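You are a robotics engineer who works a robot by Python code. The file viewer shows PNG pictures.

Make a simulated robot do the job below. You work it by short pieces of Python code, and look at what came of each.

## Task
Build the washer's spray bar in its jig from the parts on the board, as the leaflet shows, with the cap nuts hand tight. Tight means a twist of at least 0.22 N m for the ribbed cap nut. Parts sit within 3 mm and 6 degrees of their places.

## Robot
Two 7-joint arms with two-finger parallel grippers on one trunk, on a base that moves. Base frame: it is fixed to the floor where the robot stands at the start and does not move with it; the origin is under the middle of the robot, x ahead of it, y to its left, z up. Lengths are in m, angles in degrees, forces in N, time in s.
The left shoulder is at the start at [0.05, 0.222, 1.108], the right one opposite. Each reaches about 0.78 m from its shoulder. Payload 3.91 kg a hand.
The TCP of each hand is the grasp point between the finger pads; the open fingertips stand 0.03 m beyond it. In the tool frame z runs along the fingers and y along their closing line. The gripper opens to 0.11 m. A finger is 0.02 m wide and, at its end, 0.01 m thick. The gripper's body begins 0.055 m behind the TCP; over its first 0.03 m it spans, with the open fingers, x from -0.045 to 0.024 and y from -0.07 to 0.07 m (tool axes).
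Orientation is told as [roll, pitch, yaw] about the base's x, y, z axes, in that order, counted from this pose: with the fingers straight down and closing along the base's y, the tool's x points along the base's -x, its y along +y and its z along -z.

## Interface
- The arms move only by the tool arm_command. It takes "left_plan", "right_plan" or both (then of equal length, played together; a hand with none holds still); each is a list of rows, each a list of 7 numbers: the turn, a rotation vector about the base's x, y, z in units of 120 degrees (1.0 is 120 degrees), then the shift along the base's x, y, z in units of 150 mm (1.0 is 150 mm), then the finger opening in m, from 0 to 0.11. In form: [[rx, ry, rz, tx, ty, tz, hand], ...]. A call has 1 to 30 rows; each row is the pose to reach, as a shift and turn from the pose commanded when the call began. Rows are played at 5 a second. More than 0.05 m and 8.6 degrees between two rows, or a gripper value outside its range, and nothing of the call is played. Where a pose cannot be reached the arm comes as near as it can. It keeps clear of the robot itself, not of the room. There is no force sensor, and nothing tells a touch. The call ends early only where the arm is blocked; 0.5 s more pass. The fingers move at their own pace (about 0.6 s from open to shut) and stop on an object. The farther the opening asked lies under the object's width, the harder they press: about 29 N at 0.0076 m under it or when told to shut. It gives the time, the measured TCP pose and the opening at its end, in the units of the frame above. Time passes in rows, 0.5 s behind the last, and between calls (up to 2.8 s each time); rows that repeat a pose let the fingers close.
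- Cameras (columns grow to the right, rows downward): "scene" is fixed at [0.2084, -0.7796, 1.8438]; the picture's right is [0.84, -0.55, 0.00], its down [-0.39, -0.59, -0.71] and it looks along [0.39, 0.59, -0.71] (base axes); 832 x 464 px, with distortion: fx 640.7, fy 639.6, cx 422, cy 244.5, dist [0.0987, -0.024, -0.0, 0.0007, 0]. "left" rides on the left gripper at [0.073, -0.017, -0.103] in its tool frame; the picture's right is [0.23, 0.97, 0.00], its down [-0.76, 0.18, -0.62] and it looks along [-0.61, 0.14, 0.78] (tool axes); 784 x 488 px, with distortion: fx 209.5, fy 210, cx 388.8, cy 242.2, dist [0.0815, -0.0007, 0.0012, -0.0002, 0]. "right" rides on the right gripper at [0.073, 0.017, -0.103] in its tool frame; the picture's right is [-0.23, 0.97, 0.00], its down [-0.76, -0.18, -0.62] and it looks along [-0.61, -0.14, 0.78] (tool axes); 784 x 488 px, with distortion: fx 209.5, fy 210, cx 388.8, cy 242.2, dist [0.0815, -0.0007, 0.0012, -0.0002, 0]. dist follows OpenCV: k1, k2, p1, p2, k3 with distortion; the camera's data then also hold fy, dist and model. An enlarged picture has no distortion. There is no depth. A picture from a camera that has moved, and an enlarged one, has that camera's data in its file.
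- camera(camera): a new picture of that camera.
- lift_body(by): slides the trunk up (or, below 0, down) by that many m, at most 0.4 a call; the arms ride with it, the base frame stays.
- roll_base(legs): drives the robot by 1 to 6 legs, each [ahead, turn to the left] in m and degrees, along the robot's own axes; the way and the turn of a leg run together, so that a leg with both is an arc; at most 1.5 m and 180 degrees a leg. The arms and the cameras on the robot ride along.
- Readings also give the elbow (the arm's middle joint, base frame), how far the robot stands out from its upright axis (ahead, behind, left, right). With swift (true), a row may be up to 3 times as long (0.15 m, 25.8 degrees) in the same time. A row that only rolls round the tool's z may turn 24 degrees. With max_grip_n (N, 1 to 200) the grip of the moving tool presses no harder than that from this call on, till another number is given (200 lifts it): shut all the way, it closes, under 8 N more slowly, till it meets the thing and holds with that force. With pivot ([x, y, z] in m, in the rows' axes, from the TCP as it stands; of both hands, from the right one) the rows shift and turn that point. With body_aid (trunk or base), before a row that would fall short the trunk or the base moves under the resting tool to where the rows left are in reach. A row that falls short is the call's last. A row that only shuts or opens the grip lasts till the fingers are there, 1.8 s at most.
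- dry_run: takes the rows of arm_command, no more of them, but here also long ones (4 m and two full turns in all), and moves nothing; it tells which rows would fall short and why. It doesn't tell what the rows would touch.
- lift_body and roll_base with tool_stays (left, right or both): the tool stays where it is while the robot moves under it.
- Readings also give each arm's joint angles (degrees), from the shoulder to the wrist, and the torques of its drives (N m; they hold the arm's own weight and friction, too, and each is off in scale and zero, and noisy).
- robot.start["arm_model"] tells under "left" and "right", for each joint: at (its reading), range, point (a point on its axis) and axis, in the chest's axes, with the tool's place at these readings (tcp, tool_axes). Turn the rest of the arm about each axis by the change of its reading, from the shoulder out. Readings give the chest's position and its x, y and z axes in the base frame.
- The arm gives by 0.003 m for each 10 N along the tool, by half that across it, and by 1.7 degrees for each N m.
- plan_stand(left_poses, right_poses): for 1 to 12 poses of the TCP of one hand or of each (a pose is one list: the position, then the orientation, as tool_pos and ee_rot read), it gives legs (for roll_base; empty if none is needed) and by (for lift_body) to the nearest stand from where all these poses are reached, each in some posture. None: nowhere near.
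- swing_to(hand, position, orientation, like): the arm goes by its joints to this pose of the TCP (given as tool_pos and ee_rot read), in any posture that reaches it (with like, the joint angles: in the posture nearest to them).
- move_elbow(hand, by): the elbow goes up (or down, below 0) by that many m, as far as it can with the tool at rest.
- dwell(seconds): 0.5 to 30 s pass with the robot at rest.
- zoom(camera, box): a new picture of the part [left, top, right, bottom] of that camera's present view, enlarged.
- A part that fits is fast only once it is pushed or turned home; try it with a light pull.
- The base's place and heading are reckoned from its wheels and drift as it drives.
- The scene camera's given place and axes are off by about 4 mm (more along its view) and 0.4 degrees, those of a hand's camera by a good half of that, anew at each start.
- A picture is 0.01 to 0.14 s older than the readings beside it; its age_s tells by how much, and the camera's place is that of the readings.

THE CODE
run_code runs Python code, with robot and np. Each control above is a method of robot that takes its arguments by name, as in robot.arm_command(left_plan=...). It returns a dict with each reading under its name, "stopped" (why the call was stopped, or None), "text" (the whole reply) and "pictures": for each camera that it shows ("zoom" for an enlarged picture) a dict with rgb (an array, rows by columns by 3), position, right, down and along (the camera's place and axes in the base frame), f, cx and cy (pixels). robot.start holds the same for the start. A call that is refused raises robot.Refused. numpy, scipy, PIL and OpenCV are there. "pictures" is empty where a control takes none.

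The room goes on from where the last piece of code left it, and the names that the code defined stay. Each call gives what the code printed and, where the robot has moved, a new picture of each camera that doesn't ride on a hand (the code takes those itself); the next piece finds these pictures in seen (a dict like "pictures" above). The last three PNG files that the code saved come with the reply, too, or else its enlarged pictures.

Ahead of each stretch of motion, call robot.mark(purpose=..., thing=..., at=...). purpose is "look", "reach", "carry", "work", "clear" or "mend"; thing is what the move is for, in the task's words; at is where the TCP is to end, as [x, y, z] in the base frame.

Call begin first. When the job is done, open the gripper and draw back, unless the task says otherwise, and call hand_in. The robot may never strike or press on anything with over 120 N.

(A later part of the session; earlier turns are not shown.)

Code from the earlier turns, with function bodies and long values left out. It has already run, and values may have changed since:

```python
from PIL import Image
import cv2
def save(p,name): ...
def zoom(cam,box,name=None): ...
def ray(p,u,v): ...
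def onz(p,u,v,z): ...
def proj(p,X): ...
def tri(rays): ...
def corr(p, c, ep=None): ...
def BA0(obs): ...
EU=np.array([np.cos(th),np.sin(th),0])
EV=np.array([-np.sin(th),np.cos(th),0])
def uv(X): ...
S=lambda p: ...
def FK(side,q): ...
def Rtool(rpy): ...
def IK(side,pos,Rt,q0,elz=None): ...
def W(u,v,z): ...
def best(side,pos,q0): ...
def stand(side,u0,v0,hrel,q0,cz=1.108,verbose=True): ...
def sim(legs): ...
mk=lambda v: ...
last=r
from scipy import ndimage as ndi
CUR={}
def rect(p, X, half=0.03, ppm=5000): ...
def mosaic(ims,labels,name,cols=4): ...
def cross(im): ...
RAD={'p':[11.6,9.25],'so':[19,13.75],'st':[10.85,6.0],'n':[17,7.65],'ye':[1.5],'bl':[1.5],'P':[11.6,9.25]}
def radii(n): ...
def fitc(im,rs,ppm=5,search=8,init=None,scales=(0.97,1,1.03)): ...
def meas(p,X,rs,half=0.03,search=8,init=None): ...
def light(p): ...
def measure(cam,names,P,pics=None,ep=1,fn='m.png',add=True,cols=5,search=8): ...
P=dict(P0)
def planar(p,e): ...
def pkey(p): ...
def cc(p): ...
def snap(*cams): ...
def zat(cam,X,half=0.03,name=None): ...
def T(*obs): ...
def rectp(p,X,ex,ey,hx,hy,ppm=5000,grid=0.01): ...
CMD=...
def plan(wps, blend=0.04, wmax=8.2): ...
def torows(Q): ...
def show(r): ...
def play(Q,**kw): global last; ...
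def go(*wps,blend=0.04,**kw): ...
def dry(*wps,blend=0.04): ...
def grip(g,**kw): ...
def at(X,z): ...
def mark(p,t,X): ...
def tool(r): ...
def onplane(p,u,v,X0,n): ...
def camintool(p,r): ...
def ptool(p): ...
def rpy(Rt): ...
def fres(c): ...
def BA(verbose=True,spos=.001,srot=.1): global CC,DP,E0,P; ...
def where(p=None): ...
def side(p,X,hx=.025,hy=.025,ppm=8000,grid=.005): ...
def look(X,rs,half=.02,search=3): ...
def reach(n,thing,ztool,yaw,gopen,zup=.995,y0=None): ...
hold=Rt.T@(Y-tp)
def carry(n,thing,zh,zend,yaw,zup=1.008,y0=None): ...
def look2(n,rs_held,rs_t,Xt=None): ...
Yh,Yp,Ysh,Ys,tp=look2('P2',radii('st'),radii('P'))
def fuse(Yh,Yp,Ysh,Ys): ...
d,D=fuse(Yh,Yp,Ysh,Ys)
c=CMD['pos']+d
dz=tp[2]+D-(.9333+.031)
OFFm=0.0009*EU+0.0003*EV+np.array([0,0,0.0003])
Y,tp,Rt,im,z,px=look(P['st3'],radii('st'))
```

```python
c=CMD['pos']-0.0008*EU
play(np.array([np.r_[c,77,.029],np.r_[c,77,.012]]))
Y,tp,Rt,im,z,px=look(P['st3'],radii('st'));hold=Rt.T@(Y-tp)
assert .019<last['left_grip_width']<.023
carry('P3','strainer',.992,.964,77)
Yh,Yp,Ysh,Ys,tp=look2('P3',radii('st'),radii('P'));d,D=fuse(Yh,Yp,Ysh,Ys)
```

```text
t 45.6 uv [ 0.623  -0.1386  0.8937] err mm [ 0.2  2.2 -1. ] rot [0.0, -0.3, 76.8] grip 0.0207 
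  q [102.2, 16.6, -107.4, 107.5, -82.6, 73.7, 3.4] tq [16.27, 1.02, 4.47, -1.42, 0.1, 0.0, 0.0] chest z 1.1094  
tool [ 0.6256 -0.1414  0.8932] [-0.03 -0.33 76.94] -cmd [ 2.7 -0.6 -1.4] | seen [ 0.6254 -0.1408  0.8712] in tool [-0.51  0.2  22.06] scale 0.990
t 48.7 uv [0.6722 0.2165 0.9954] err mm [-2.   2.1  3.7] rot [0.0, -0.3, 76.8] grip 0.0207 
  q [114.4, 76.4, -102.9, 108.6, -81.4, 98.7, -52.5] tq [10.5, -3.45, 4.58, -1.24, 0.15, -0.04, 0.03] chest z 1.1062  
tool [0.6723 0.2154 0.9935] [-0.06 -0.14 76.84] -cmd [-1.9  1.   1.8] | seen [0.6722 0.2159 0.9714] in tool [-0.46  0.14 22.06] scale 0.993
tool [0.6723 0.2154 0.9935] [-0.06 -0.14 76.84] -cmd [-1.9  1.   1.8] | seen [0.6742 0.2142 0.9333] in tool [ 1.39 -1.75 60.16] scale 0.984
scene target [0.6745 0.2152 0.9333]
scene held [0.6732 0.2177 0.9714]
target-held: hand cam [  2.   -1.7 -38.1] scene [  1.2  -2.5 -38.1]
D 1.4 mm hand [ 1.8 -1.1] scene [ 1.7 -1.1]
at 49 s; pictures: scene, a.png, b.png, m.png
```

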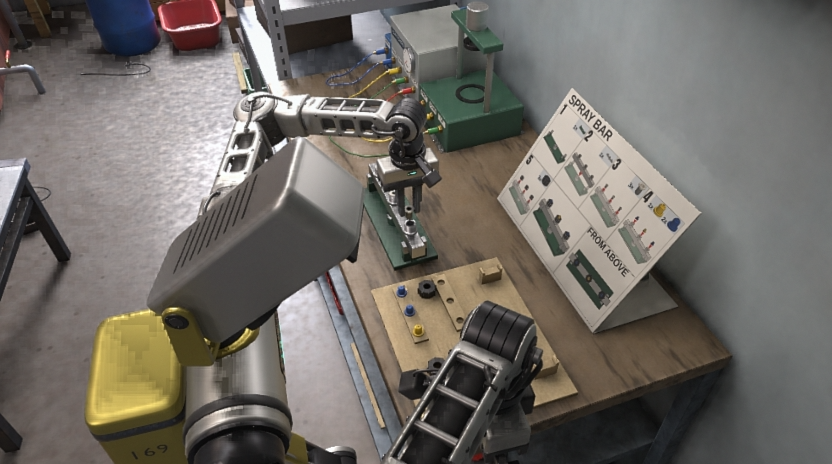

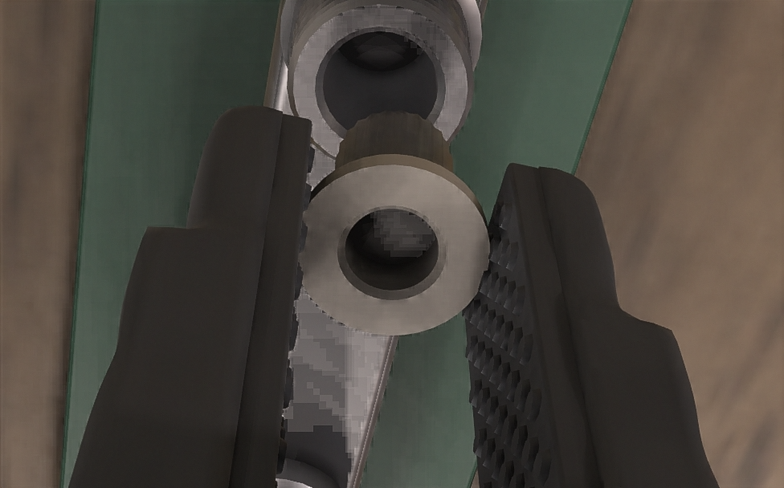

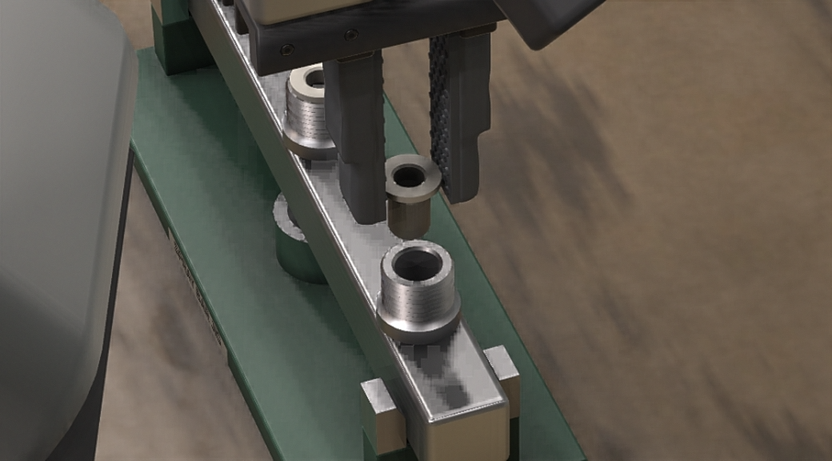

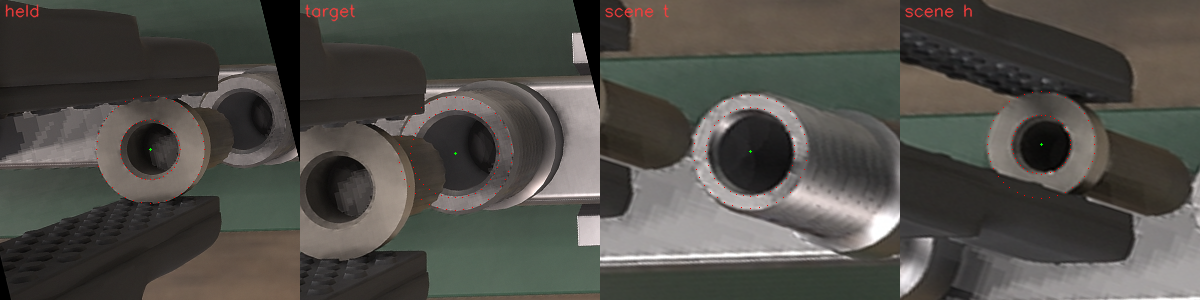

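```python
go((CMD['pos']+d-[0,0,.010],77,.012,.01))
Yh,Yp,Ysh,Ys,tp=look2('P3',radii('st'),radii('P'));d,D=fuse(Yh,Yp,Ysh,Ys)
```

```text
t 49.6 uv [0.6748 0.2156 0.9835] err mm [-1.2  2.3  1.8] rot [0.0, -0.3, 76.8] grip 0.0207 
  q [112.9, 76.1, -103.4, 108.5, -82.2, 96.9, -52.3] tq [10.78, -4.03, 4.77, -1.64, 0.17, -0.03, 0.0] chest z 1.1062  
tool [0.6759 0.214  0.9835] [ 0.02 -0.24 76.91] -cmd [-0.1  0.6  1.8] | seen [0.6757 0.2145 0.9615] in tool [-0.48  0.15 22.06] scale 0.994
tool [0.6759 0.214  0.9835] [ 0.02 -0.24 76.91] -cmd [-0.1  0.6  1.8] | seen [0.6742 0.2152 0.9333] in tool [-1.09  1.68 50.22] scale 1.001
scene target [0.6745 0.2152 0.9333]
scene held [0.6758 0.2147 0.9615]
target-held: hand cam [ -1.5   0.7 -28.2] scene [ -1.3   0.5 -28.2]
D 0.0 mm hand [-1.5  0.7] scene [-1.3  0.5]
at 50 s; pictures: scene, a.png, b.png, m.png
```

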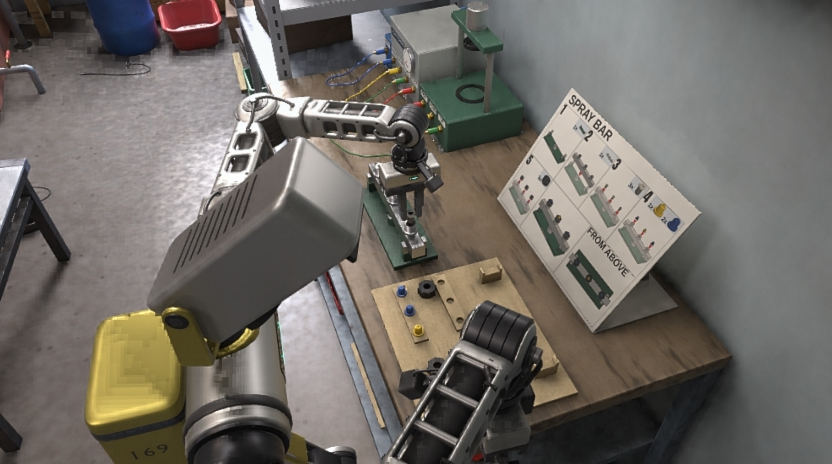

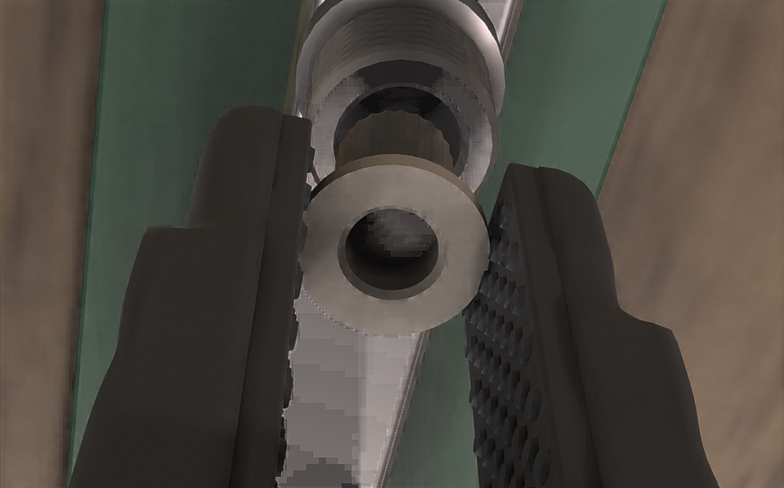

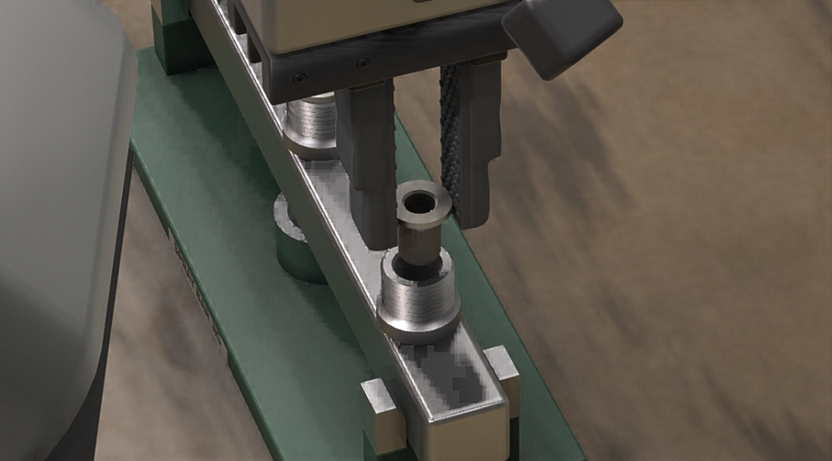

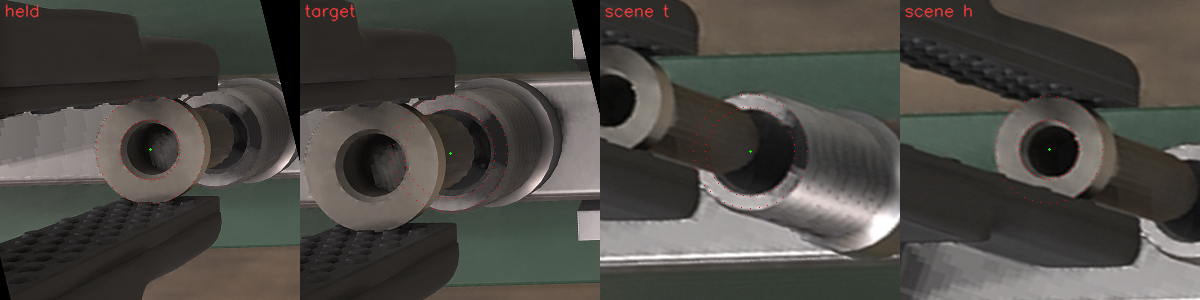

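```python
c=CMD['pos']+0.85*d;dz=tp[2]+D-(.9333+.031)
go((c-[0,0,.002],77,.012,.004),(c-[0,0,dz],77,.012,.007),blend=.002)
Y2,tp,Rt,im1,z,px=look(at(P['P3'],.9423),radii('st'));save(z,'c.png')
ok=abs((Rt.T@(Y2-tp))[1])<.001 and tp[2]<.967
if ok:
    grip(.034)
    Y,tp,Rt,im1,z,px=look(at(P['P3'],.9358),radii('st'));save(z,'a.png')
snap('scene');zs=zat('scene',P['P3']+[0,0,.01],.03,'b.png')
```

```text
t 50.9 uv [0.6745 0.2147 0.9637] err mm [-0.3  0.9  1.2] rot [0.1, -0.2, 76.8] grip 0.0207 
  q [110.5, 76.6, -104.3, 109.3, -83.8, 94.0, -52.4] tq [10.31, -4.27, 4.77, -1.54, -0.02, -0.35, -0.03] chest z 1.1063  
tool [0.6751 0.2137 0.9633] [ 0.03 -0.19 76.83] -cmd [ 0.4 -0.2  0.9] | seen [0.6751 0.2137 0.9423] in tool [ 0.06  0.03 21.05] scale 1.003
t 51.5 uv [0.6743 0.2138 0.9643] err mm [-0.5 -0.   1.8] rot [0.1, -0.2, 76.8] grip 0.0339 
  q [110.4, 76.7, -104.3, 109.4, -83.9, 93.9, -52.3] tq [10.14, -3.54, 4.88, -1.29, 0.14, -0.08, 0.0] chest z 1.1062  
tool [0.6747 0.2133 0.9629] [ 0.1  -0.27 76.88] -cmd [-0.  -0.5  0.4] | seen [0.6734 0.2144 0.9358] in tool [-0.93  1.27 27.08] scale 0.995
at 52 s; pictures: scene, c.png, a.png, b.png
```

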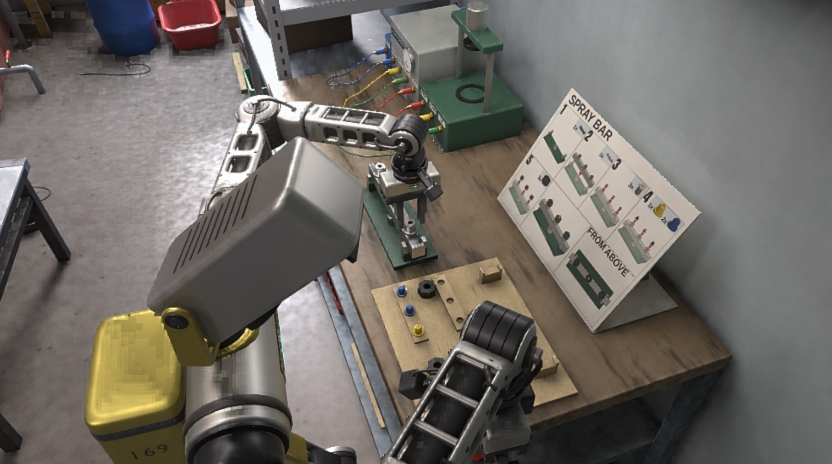

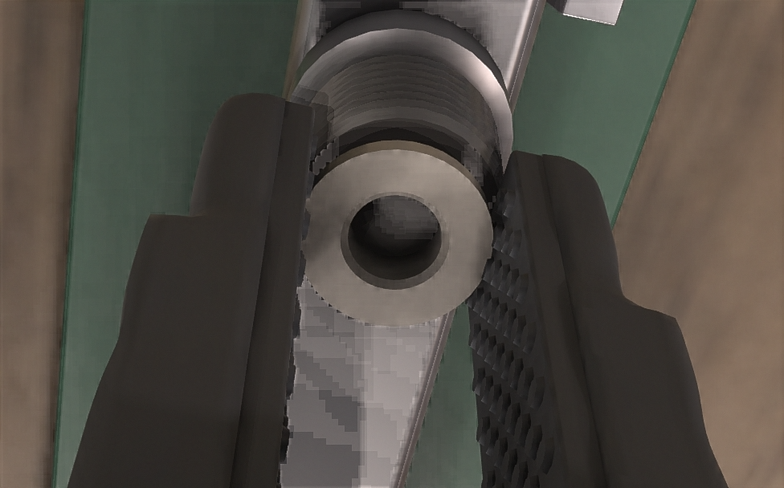

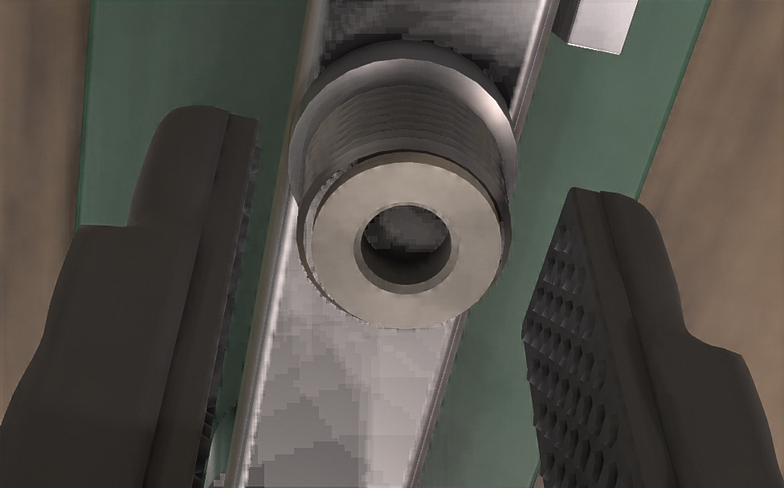

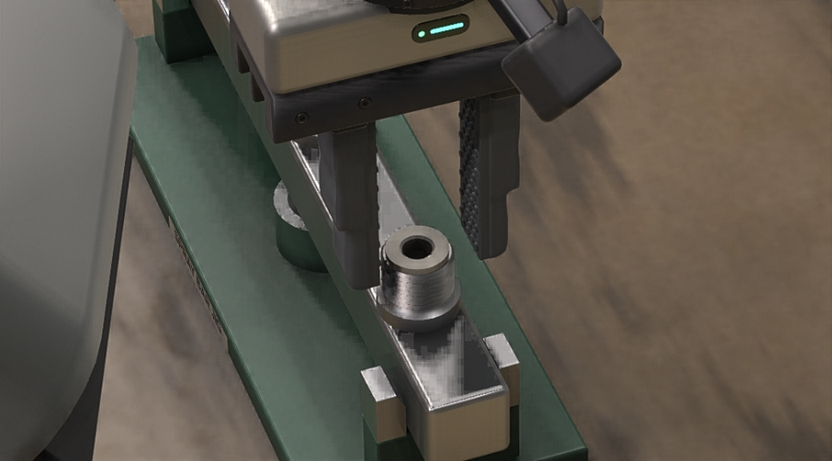

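```python
OFFm=0.0009*EU+0.0003*EV+np.array([0,0,0.0])
def reach(n,thing,ztool,yaw,gopen,zup=.995,y0=None):
    g=at(P[n],P[n][2]+ztool)-OFFm
    mark('reach',thing,g)
    y0=CMD['yaw'] if y0 is None else y0
    w=[(at(CMD['pos'],max(zup,CMD['pos'][2]+.02)),y0,CMD['g'],.04),(at(g,zup),yaw,gopen+.002,.045),(g+[0,0,.022],yaw,gopen,.035),(g,yaw,gopen,.009)]
    go(*w,blend=.05)
reach('bl1','blue nozzle',.0165,77,.026)
RAD['bl']=RAD['ye']=[1.6]
Y,tp,Rt,im,z,px=look(P['bl1'],[1.6]);save(z,'a.png');print('map',uv(P['bl1']));Image.fromarray(im).save('m.png')
snap('scene');zs=zat('scene',P['bl1'],.03,'b.png')
```

```text
t 53.9 uv [0.6161 0.1054 0.888 ] err mm [-0.8  1.4 -0.2] rot [-0.1, -0.1, 77.0] grip 0.026 
  q [102.3, 67.9, -111.0, 128.3, -92.3, 79.8, -24.7] tq [10.58, -1.36, 4.58, -0.88, 0.18, 0.06, -0.03] chest z 1.1104  
tool [0.618  0.1031 0.8889] [ 0.01 -0.1  77.06] -cmd [ 1.1 -0.9  0.7] | seen [0.6183 0.1038 0.8717] in tool [-0.59 -0.31 17.25] scale 1.038
map [0.6178 0.1043 0.8717]
at 54 s; pictures: scene, a.png, m.png, b.png
```

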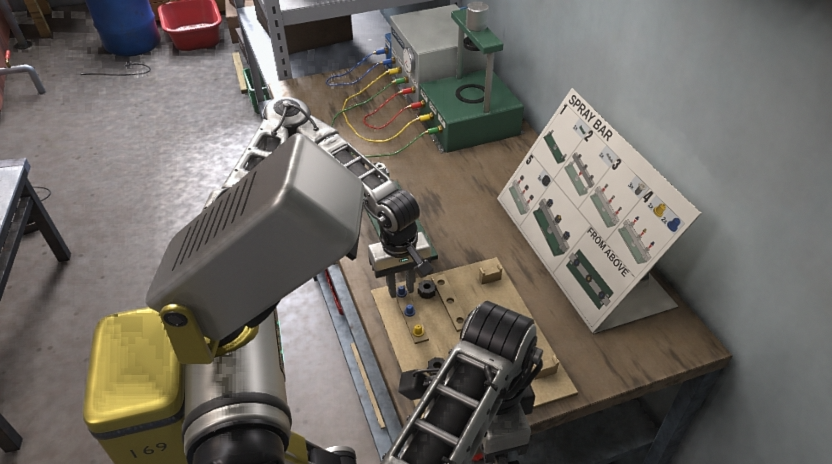

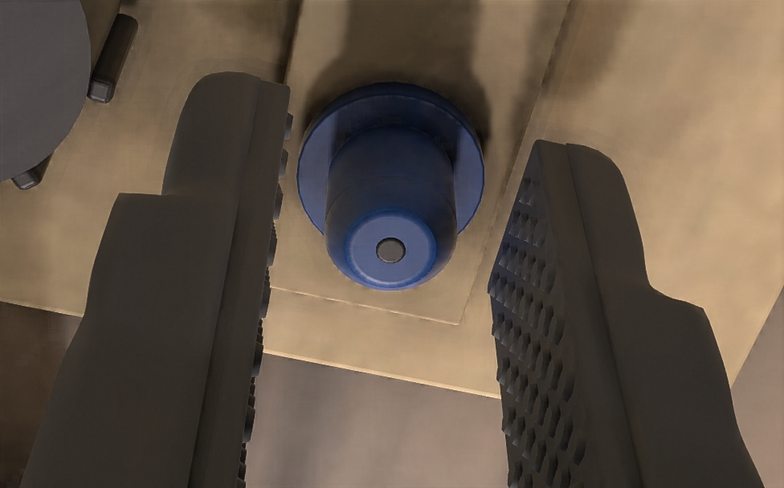

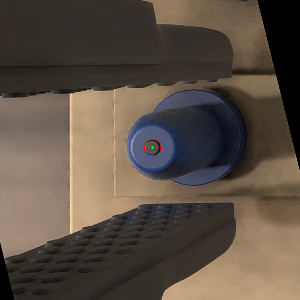

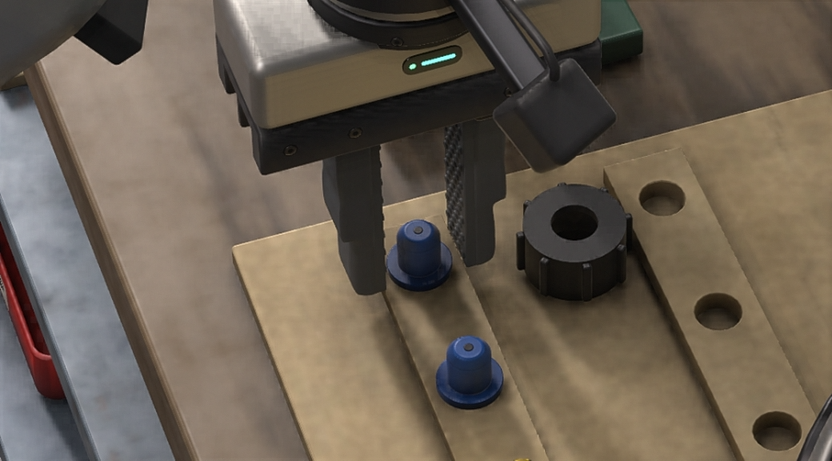

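```python
grip(.005)
Y,tp,Rt,im,z,px=look(P['bl1'],[1.6]);hold=Rt.T@(Y-tp);save(z,'c.png')
assert .011<last['left_grip_width']<.016
def carry(n,thing,zh,zend,yaw,zup=1.008,y0=None):
    hv=at(P[n],zh)-OFFm-Rtool([0,0,yaw])@np.array([hold[0],hold[1],0]);y0=CMD['yaw'] if y0 is None else y0
    mark('carry',thing,at(hv,zend));g=CMD['g']
    go((at(CMD['pos'],CMD['pos'][2]+.012),y0,g,.015),(at(CMD['pos'],zup),y0,g,.04),(at(hv,zup),yaw,g,.045),(hv+[0,0,.008],yaw,g,.02),(hv,yaw,g,.005),blend=.05)
for k in '123': P['S'+k]=at(P['P'+k],.9358)
RAD['S']=RAD['st']
carry('S1','blue nozzle',.990,.973,77,zup=1.015)
Yh,Yp,Ysh,Ys,tp=look2('S1',[1.6],radii('st'));d,D=fuse(Yh,Yp,Ysh,Ys)
```

```text
t 55.0 uv [0.6161 0.1054 0.8881] err mm [-0.8  1.4 -0.1] rot [-0.1, -0.1, 77.0] grip 0.0133 
  q [102.3, 67.9, -110.9, 128.2, -92.3, 79.8, -24.8] tq [10.77, -1.22, 4.61, -0.69, 0.12, -0.02, 0.02] chest z 1.1104  
tool [0.618  0.1032 0.889 ] [ 0.01 -0.1  77.06] -cmd [ 1.1 -0.9  0.8] | seen [0.6177 0.1038 0.8717] in tool [-0.67  0.24 17.35] scale 1.036
t 58.3 uv [0.6688 0.4161 0.9901] err mm [0.7 2.2 0.1] rot [-0.1, -0.1, 77.0] grip 0.0133 
  q [106.4, 86.4, -94.4, 80.0, -91.2, 102.0, -91.0] tq [8.45, -3.33, 4.59, -0.14, 0.2, -0.06, 0.09] chest z 1.1104  
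tool [0.6697 0.4141 0.9888] [ 0.05 -0.14 77.01] -cmd [ 1.5  0.3 -1.2] | seen [0.6694 0.4147 0.9714] in tool [-0.64  0.29 17.35] scale 1.031
tool [0.6697 0.4141 0.9888] [ 0.05 -0.14 77.01] -cmd [ 1.5  0.3 -1.2] | seen [0.6683 0.415  0.9358] in tool [-0.81  1.38 52.99] scale 1.016
scene target [0.6687 0.4148 0.9358]
scene held [0.6707 0.4169 0.9714]
target-held: hand cam [ -1.1   0.2 -35.6] scene [ -2.   -2.1 -35.6]
D 2.6 mm hand [-1.4  1.5] scene [-1.1  1.3]
at 58 s; pictures: scene, a.png, b.png, m.png
```

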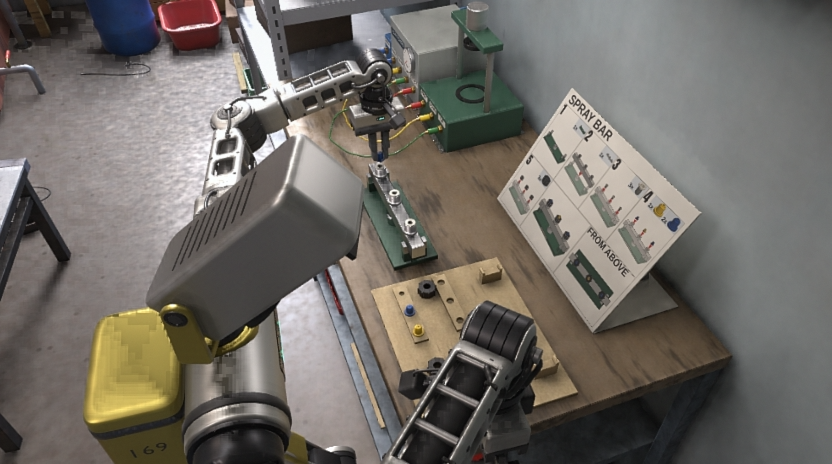

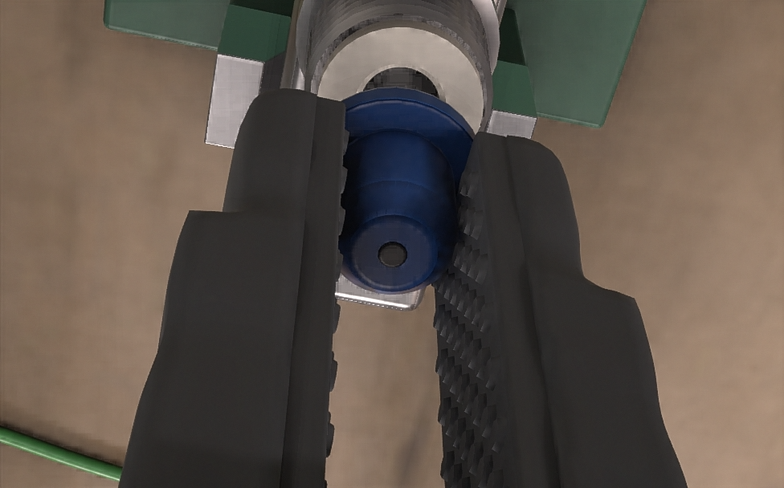

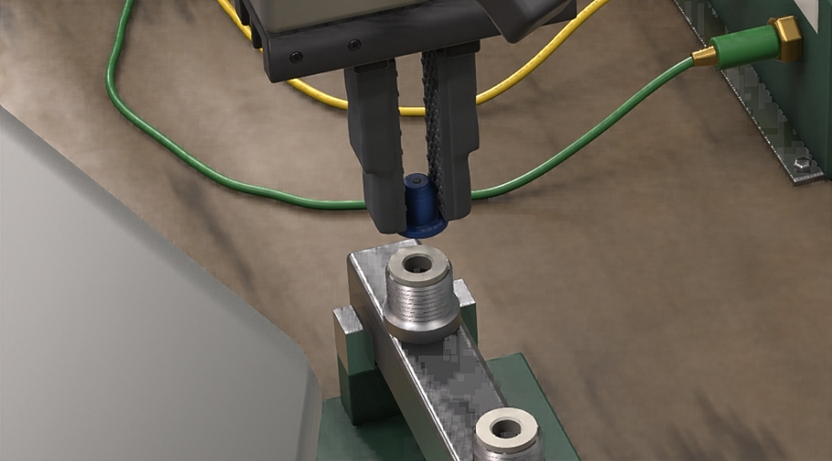

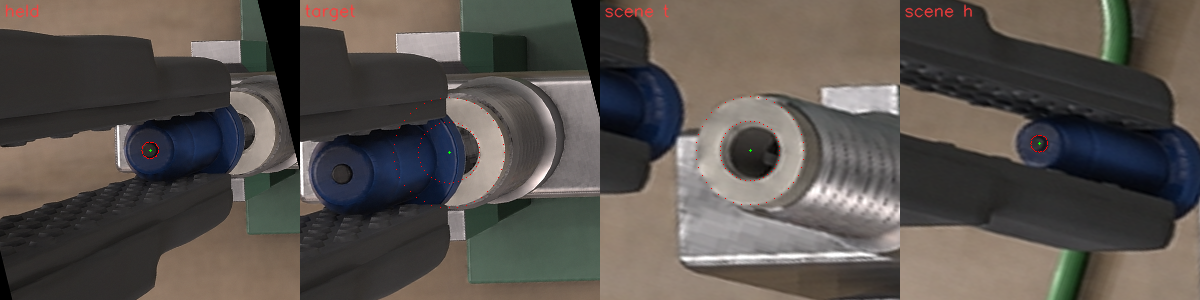

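```python
from scipy.optimize import minimize
def fitfix(p,X,rs,s=1.0,search=2.5,mask=None):
    im=rect(p,X,.02);g=ndi.gaussian_filter(np.sqrt(im.astype(float)),(1,1,0));gx=np.gradient(g,axis=1);gy=np.gradient(g,axis=0)
    c0=(im.shape[0]-1)/2;a=np.linspace(0,2*np.pi,120,endpoint=False)
    if mask is not None:
        d=cc(p)['position']-X;a0=np.arctan2(-d@EU,-d@EV);a=a0+np.radians(np.linspace(-mask,mask,100))
    ca,sn=np.cos(a),np.sin(a)
    def score(cx,cy):
        cx=np.atleast_1d(cx)[:,None];cy=np.atleast_1d(cy)[:,None];t=0
        for r in rs:
            x=cx+r*s*5*ca;y=cy+r*s*5*sn;v=0
            for k in range(3): v=v+(ndi.map_coordinates(gx[...,k],[y,x],order=1)*ca+ndi.map_coordinates(gy[...,k],[y,x],order=1)*sn)**2
            t=t+(v**.25).mean(1)
        return t
    d=np.arange(-search*5,search*5+.1,.5);A,B=np.meshgrid(d+c0,d+c0);i=score(A.ravel(),B.ravel()).argmax();cx,cy=A.ravel()[i],B.ravel()[i]
    Y=np.array(X)-(cx-c0)/5000*EV-(cy-c0)/5000*EU
    im=cv2.resize(im,None,fx=1.5,fy=1.5,interpolation=cv2.INTER_CUBIC)
    for r in rs:
        for t in a[::3]:
            x,y=int(round((cx+r*s*5*np.cos(t)+.5)*1.5-.5)),int(round((cy+r*s*5*np.sin(t)+.5)*1.5-.5))
            if 0<=x<300 and 0<=y<300: im[y,x]=(255,0,0)
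    return Y,im
def align(Xt,rs_t,rs_h,st=.995,mask=75,Ys=None):
    snap('left','scene');tp,Rt=ptool(CUR['left'])
    zh=zat('left',tp+Rt@hold,.02);Yh,px,s,im1=meas(zh,tp+Rt@hold,rs_h,search=3)
    zt=zat('left',Xt,.02);zs=zat('scene',Xt+[0,0,.015],.03,'b.png');save(zh,'a.png')
    if Ys is None: Ys,pxs,s2,im3=meas(zs,Xt,rs_t,search=3)
    else: im3=rect(zs,Ys)
    Ysh,pxs,s3,im4=meas(zs,Yh,rs_h,search=4)
    b=Ysh-cc(zs)['position'];b=b/-b[2];a=Xt-cc(zt)['position'];a=a/-a[2];D=0
    for it in range(3):
        Yp,im2=fitfix(zt,Xt-[0,0,D],rs_t,st,search=3.5,mask=mask)
        h=(Yp-Yh)[:2];s_=(Ys-Ysh)[:2]+b[:2]*D;k=(b-a)[:2];dD=k@(h-s_)/(k@k);D+=dD
    d1=h+a[:2]*dD;d2=s_+b[:2]*dD;d=np.r_[(d1+d2)/2,0]
    held=Ysh-b*D
    print('held scale %.3f in tool'%s,np.round(Rt.T@(Yh-tp)*1000,2),'rpy',np.round(rpy(Rt),2));print('D %.1f'%(D*1000),'shift hand',np.round(uv(np.r_[d1,0])[:2]*1000,1),'scene',np.round(uv(np.r_[d2,0])[:2]*1000,1),'held',uv(held),'target',uv(Ys),'tool-cmd',np.round(uv(held-(Yh-tp)-CMD['pos'])*1000,1))
    mosaic([im1,im2,im3,im4],['held','target','scene t','scene h'],'m.png',4)
    return d,held,Ys
d,held,Ys=align(P['S1'],radii('st'),[1.6])
zs=zat('scene',P['bl1']-[0,0,.02],.03,'a.png')
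snap('right');
zoom('scene',[630,195,690,240],'b.png')
```

```text
held scale 1.031 in tool [-0.63  0.29 17.35] rpy [ 0.05 -0.14 77.01]
D 2.3 shift hand [-1.4  1. ] scene [-1.2  0.9] held [0.6699 0.4138 0.9738] target [0.6687 0.4148 0.9358] tool-cmd [ 2.  -0.6  1.1]
at 58 s; pictures: m.png, a.png, b.png
```

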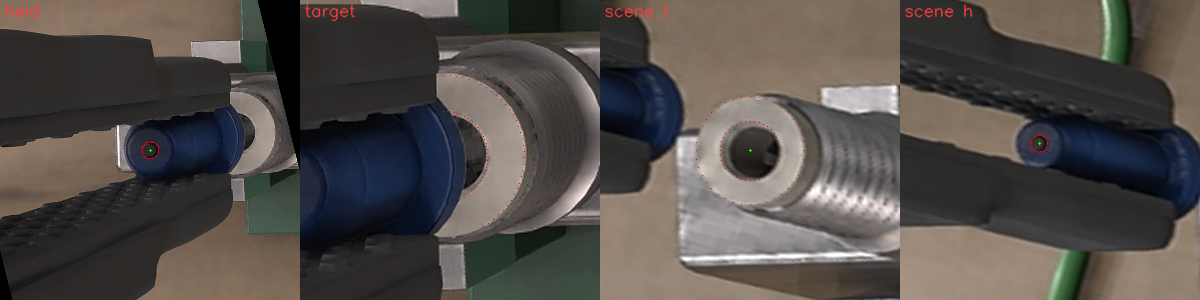

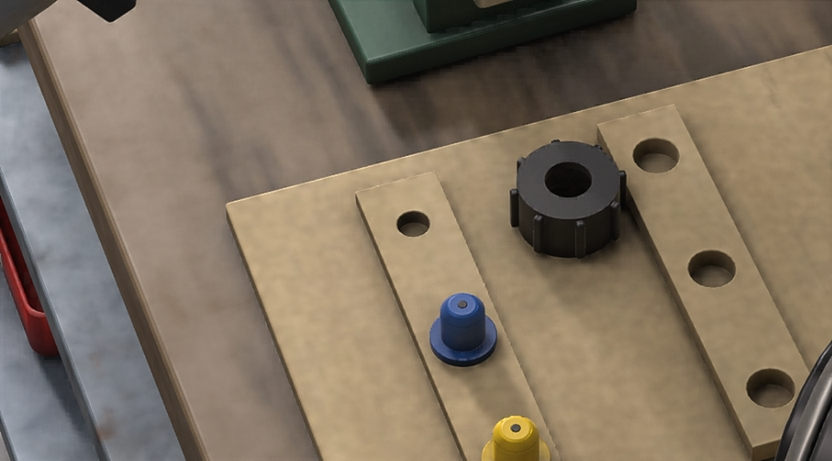

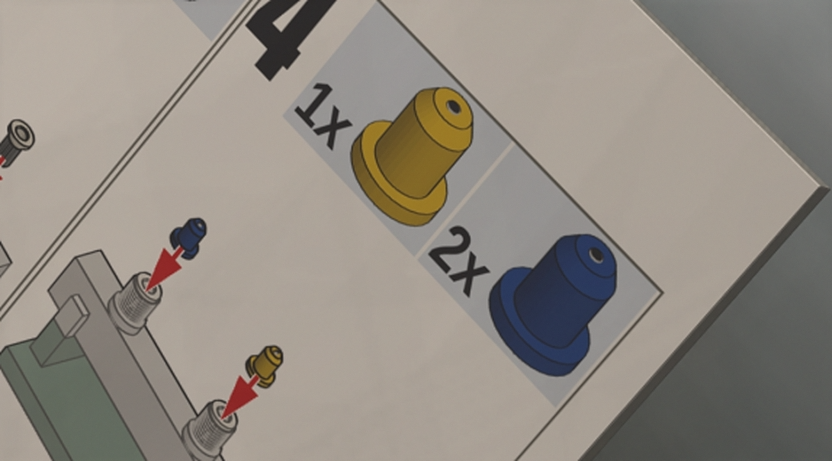

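```python
def setdown(d,held,zseat,extra=.0005):
    c=CMD['pos']+d;dz=held[2]-zseat+extra;g=CMD['g'];y=CMD['yaw']
    go((c-[0,0,.005],y,g,.005),(c-[0,0,dz],y,g,.004),blend=.002)
setdown(.85*d,held,.9558)
snap('left','scene');tp,Rt=ptool(CUR['left'])
Y,tp,Rt,im,z,px=look(tp+Rt@hold,[1.6]);save(z,'a.png')
zs=zat('scene',P['S1']+[0,0,.01],.03,'b.png');Ysh,pxs,s,im4=meas(zs,at(Ys,.9558),[1.6],search=3);print('scene tip',uv(Ysh),'strainer',uv(Ys))
```

```text
t 59.9 uv [0.6684 0.4151 0.9711] err mm [ 1.4  0.5 -0.4] rot [-0.1, -0.1, 77.0] grip 0.0133 
  q [104.3, 87.4, -95.4, 81.1, -90.9, 98.9, -90.9] tq [8.18, -3.96, 4.83, -0.87, 0.17, -0.07, -0.01] chest z 1.1104  
tool [0.6689 0.4143 0.9713] [ 0.02 -0.14 77.05] -cmd [ 1.9 -0.4 -0.2] | seen [0.6686 0.415  0.9539] in tool [-0.68  0.28 17.35] scale 1.040
scene tip [0.668  0.4137 0.9558] strainer [0.6687 0.4148 0.9358]
at 60 s; pictures: scene, a.png, b.png
```

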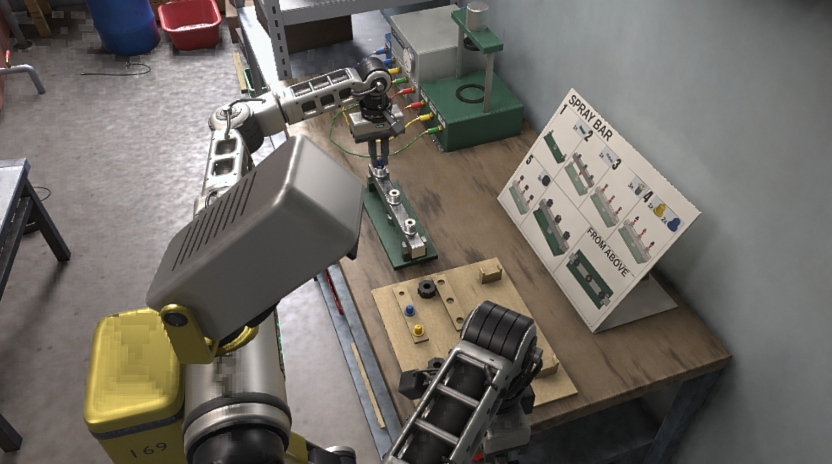

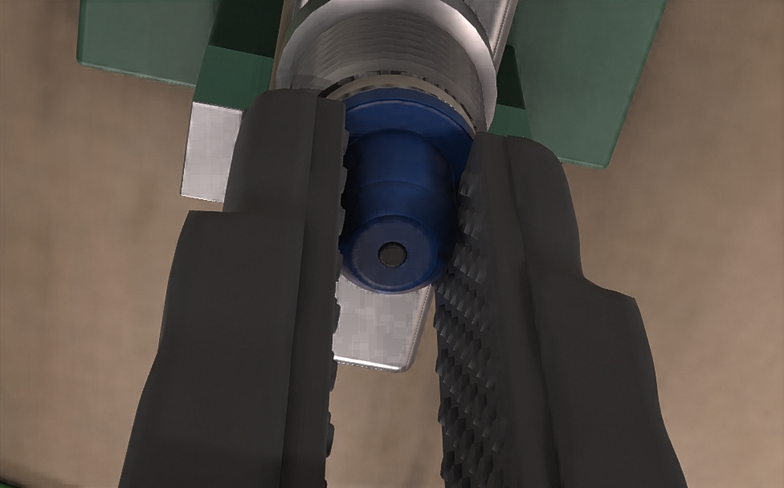

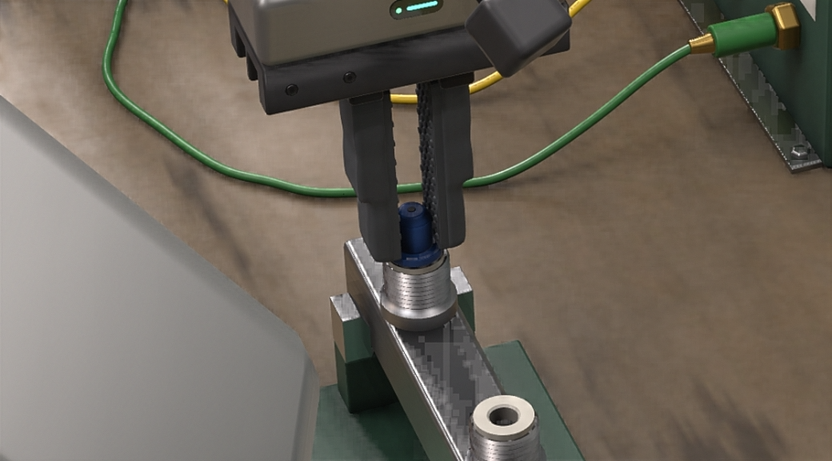

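```python
grip(.028)
Y,tp,Rt,im,z,px=look(at(Ys,.955),[1.6]);save(z,'a.png')
snap('scene');zs=zat('scene',P['S1']+[0,0,.01],.03,'b.png');Ysh,pxs,s,im4=meas(zs,at(Ys,.955),[1.6],search=3);print('scene tip',uv(Ysh),'strainer',uv(Ys))
```

```text
t 60.4 uv [0.6686 0.4151 0.971 ] err mm [ 1.5  0.4 -0.5] rot [-0.1, -0.1, 77.0] grip 0.0284 
  q [104.3, 87.4, -95.4, 81.1, -90.9, 98.9, -90.9] tq [8.53, -3.02, 4.78, -0.5, 0.07, 0.05, 0.02] chest z 1.1104  
tool [0.6691 0.4142 0.9712] [ 0.03 -0.14 77.04] -cmd [ 2.  -0.4 -0.3] | seen [0.6691 0.4137 0.955 ] in tool [ 0.53 -0.05 16.18] scale 1.018
scene tip [0.6679 0.4131 0.955 ] strainer [0.6687 0.4148 0.9358]
at 60 s; pictures: scene, a.png, b.png
```

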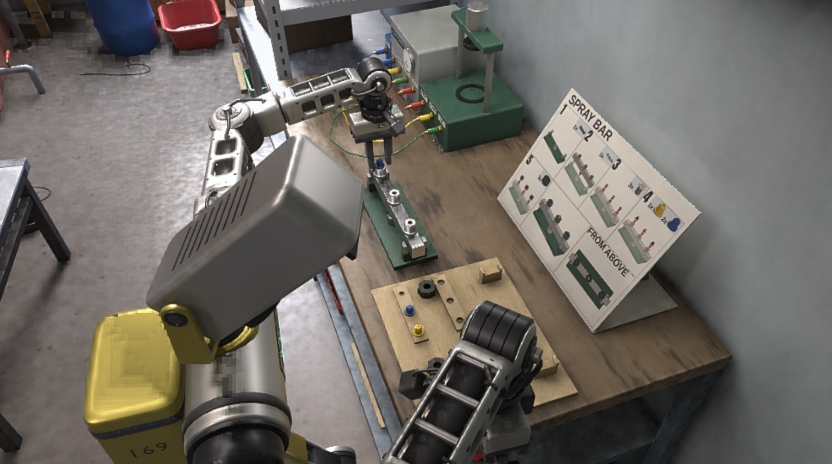

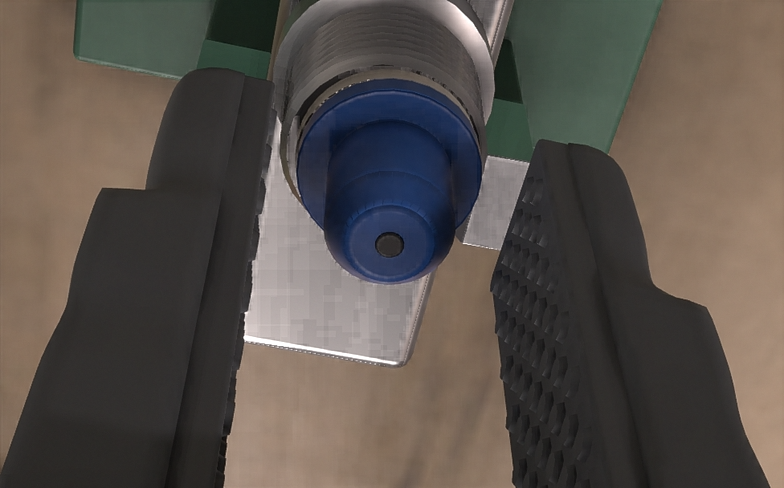

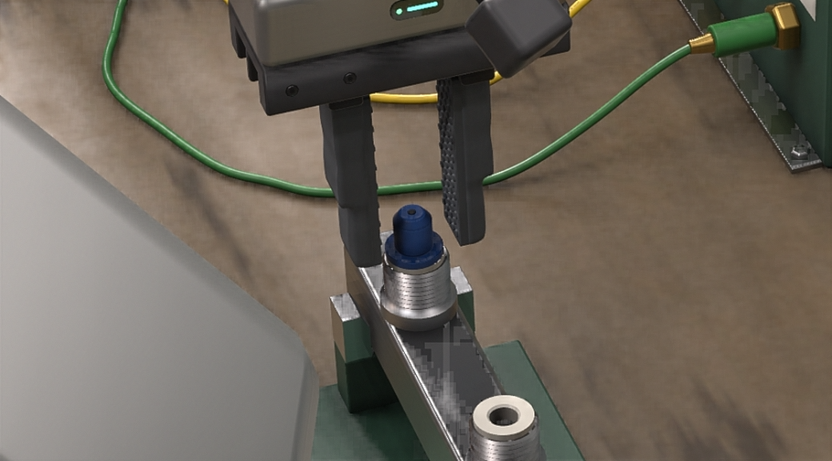

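```python
reach('yel','yellow nozzle',.0165,77,.026,zup=1.008)
Y,tp,Rt,im,z,px=look(P['yel'],[1.6]);save(z,'a.png');print('map',uv(P['yel']))
```

```text
t 64.0 uv [0.6165 0.0021 0.8874] err mm [-0.5  2.4 -0.9] rot [0.0, 0.1, 77.1] grip 0.026 
  q [93.8, 47.6, -101.2, 125.3, -92.8, 81.6, -6.7] tq [13.15, 0.13, 3.92, -0.45, 0.03, -0.01, 0.04] chest z 1.1098  
tool [0.6161 0.0011 0.8871] [-0.02  0.05 77.16] -cmd [-0.9  1.4 -1.2] | seen [ 0.6173 -0.0002  0.8718] in tool [ 1.35 -1.17 15.28] scale 0.998
map [ 0.6179 -0.      0.8718]
at 64 s; pictures: scene, a.png
```

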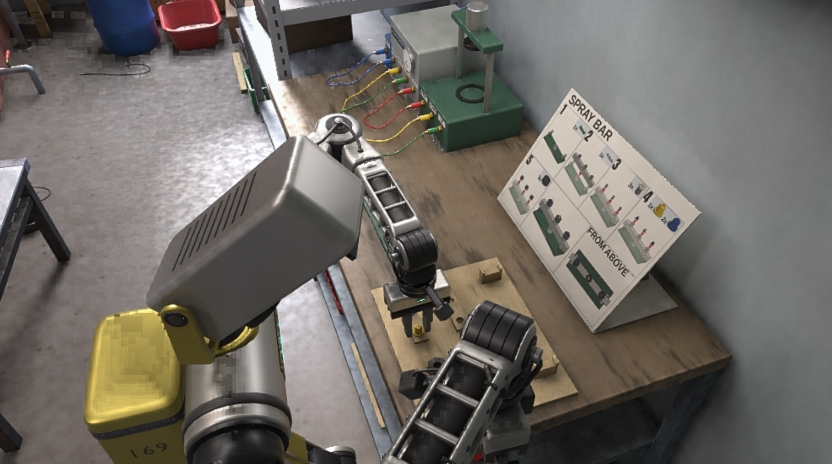

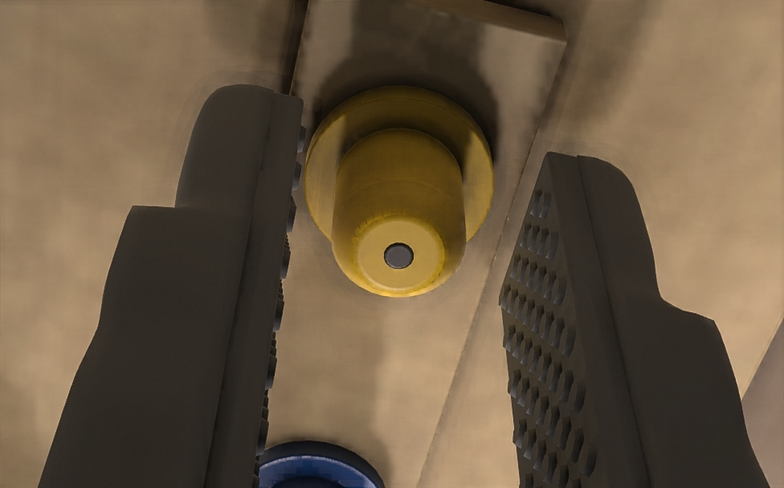

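```python
c=CMD['pos']+0.0008*EU-0.0007*EV+[0,0,.001]
play(np.array([np.r_[c,77,.022],np.r_[c,77,.005]]))
Y,tp,Rt,im,z,px=look(P['yel'],[1.6]);hold=Rt.T@(Y-tp)
assert .011<last['left_grip_width']<.016
OFFm=0.001*EU-0.0003*EV
carry('S2','yellow nozzle',.989,.971,77,zup=1.012)
d,held,Ys=align(P['S2'],radii('st'),[1.6])
```

```text
t 65.1 uv [0.6175 0.0009 0.8885] err mm [-0.3  1.9 -0.8] rot [0.0, 0.0, 77.1] grip 0.0134 
  q [93.9, 47.3, -100.9, 124.9, -92.4, 81.8, -6.8] tq [13.69, 0.76, 4.38, -0.48, 0.06, -0.05, 0.03] chest z 1.1098  
tool [ 0.6166 -0.0004  0.8882] [ 0.06  0.08 77.21] -cmd [-1.2  0.6 -1.1] | seen [ 0.6165 -0.0007  0.8718] in tool [ 0.27  0.04 16.37] scale 1.007
t 68.4 uv [0.6693 0.3161 0.9882] err mm [-1.8  0.4 -0.8] rot [0.0, 0.0, 77.1] grip 0.0134 
  q [98.9, 85.2, -87.7, 98.3, -87.6, 101.0, -71.0] tq [8.79, -2.17, 4.98, -0.47, 0.11, -0.12, 0.1] chest z 1.1155  
held scale 1.007 in tool [ 0.23  0.06 16.37] rpy [-0.04  0.01 77.08]
D -1.1 shift hand [1.  0.4] scene [1.3 0.2] held [0.6704 0.3149 0.9719] target [0.6717 0.3151 0.9358] tool-cmd [-0.6 -0.6 -0.7]
at 68 s; pictures: scene, b.png, a.png, m.png
```

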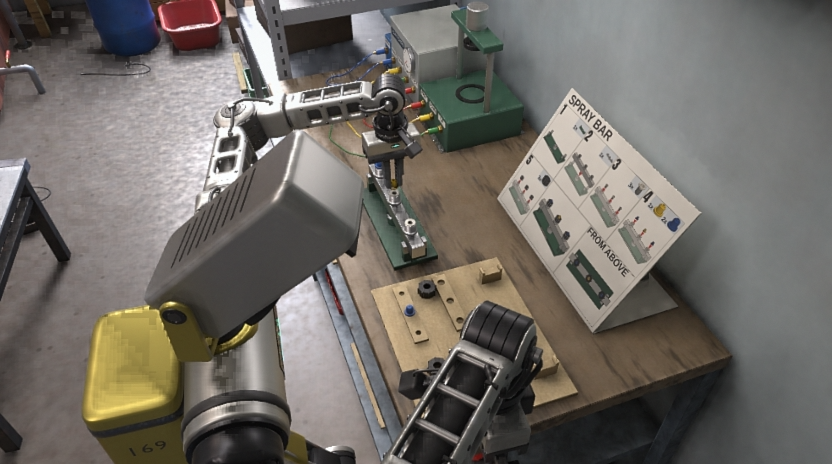

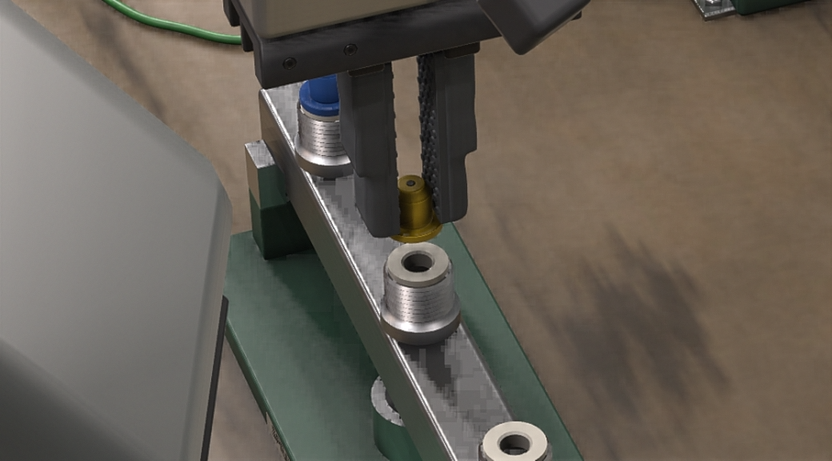

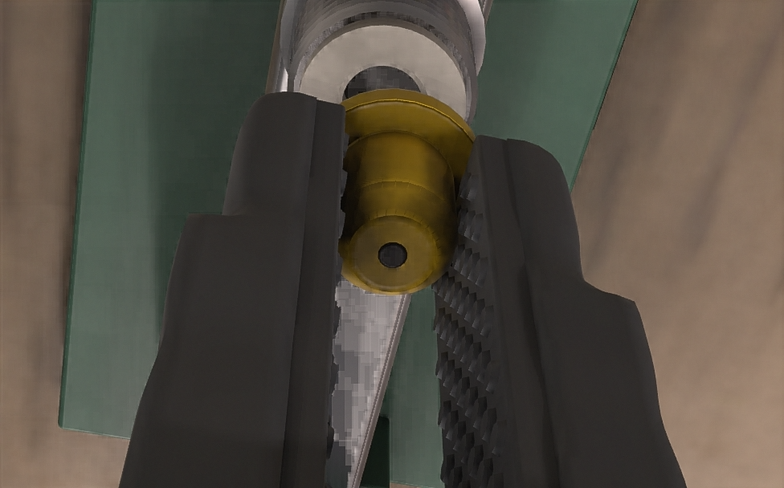

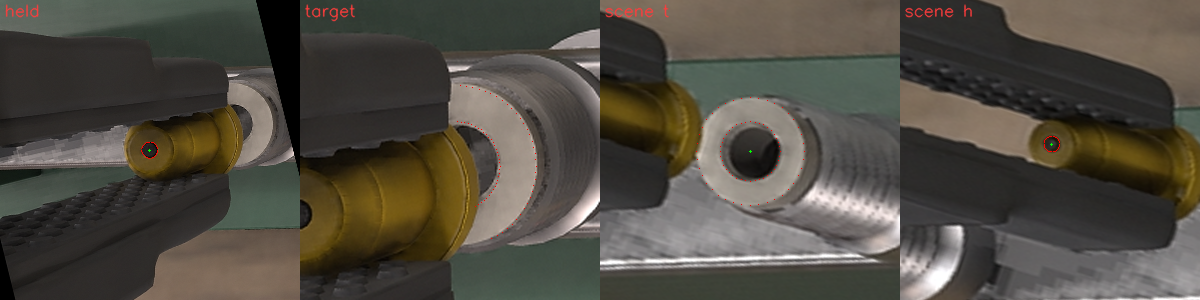

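```python
setdown(.85*d,held,.9542,extra=.0003)
snap('left','scene');tp,Rt=ptool(CUR['left'])
Y,tp,Rt,im,z,px=look(tp+Rt@hold,[1.6]);save(z,'c.png')
zs=zat('scene',P['S2']+[0,0,.01],.03);Ysh,pxs,s,im4=meas(zs,at(Ys,.954),[1.6],search=3);print('scene tip',uv(Ysh),'strainer',uv(Ys))
if np.linalg.norm((Ysh-Ys)[:2])<.0022:
    grip(.028)
    Y,tp,Rt,im,z,px=look(at(Ys,.954),[1.6]);save(z,'a.png')
    snap('scene');zs=zat('scene',P['S2']+[0,0,.01],.03,'b.png');Ysh,pxs,s,im4=meas(zs,at(Ys,.954),[1.6],search=3);print('scene tip',uv(Ysh))
```

```text
t 70.1 uv [0.6711 0.3173 0.9713] err mm [-0.9  1.3  0.3] rot [0.2, 0.1, 77.1] grip 0.0134 
  q [96.8, 85.4, -88.8, 98.1, -88.1, 98.0, -71.5] tq [8.74, -1.46, 5.0, -1.67, -0.28, -0.26, -0.05] chest z 1.1155  
tool [0.6724 0.315  0.9707] [ 0.19  0.23 77.13] -cmd [ 0.4 -1.  -0.3] | seen [0.6723 0.3148 0.9543] in tool [ 0.21  0.07 16.37] scale 1.014
scene tip [0.6726 0.3162 0.954 ] strainer [0.6717 0.3151 0.9358]
t 70.6 uv [0.673  0.3181 0.9703] err mm [ 1.   2.  -0.7] rot [0.1, -0.3, 77.1] grip 0.0285 
  q [96.8, 85.2, -88.8, 98.1, -88.5, 98.0, -71.3] tq [9.87, -1.02, 4.94, -0.35, 0.15, -0.06, 0.03] chest z 1.1155  
tool [0.6736 0.3155 0.9696] [-0.03 -0.2  77.3 ] -cmd [ 1.6 -0.5 -1.4] | seen [0.6722 0.3139 0.954 ] in tool [ 1.57  1.4  15.64] scale 0.988
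scene tip [0.6723 0.3156 0.954 ]
at 71 s; pictures: scene, c.png, a.png, b.png
```

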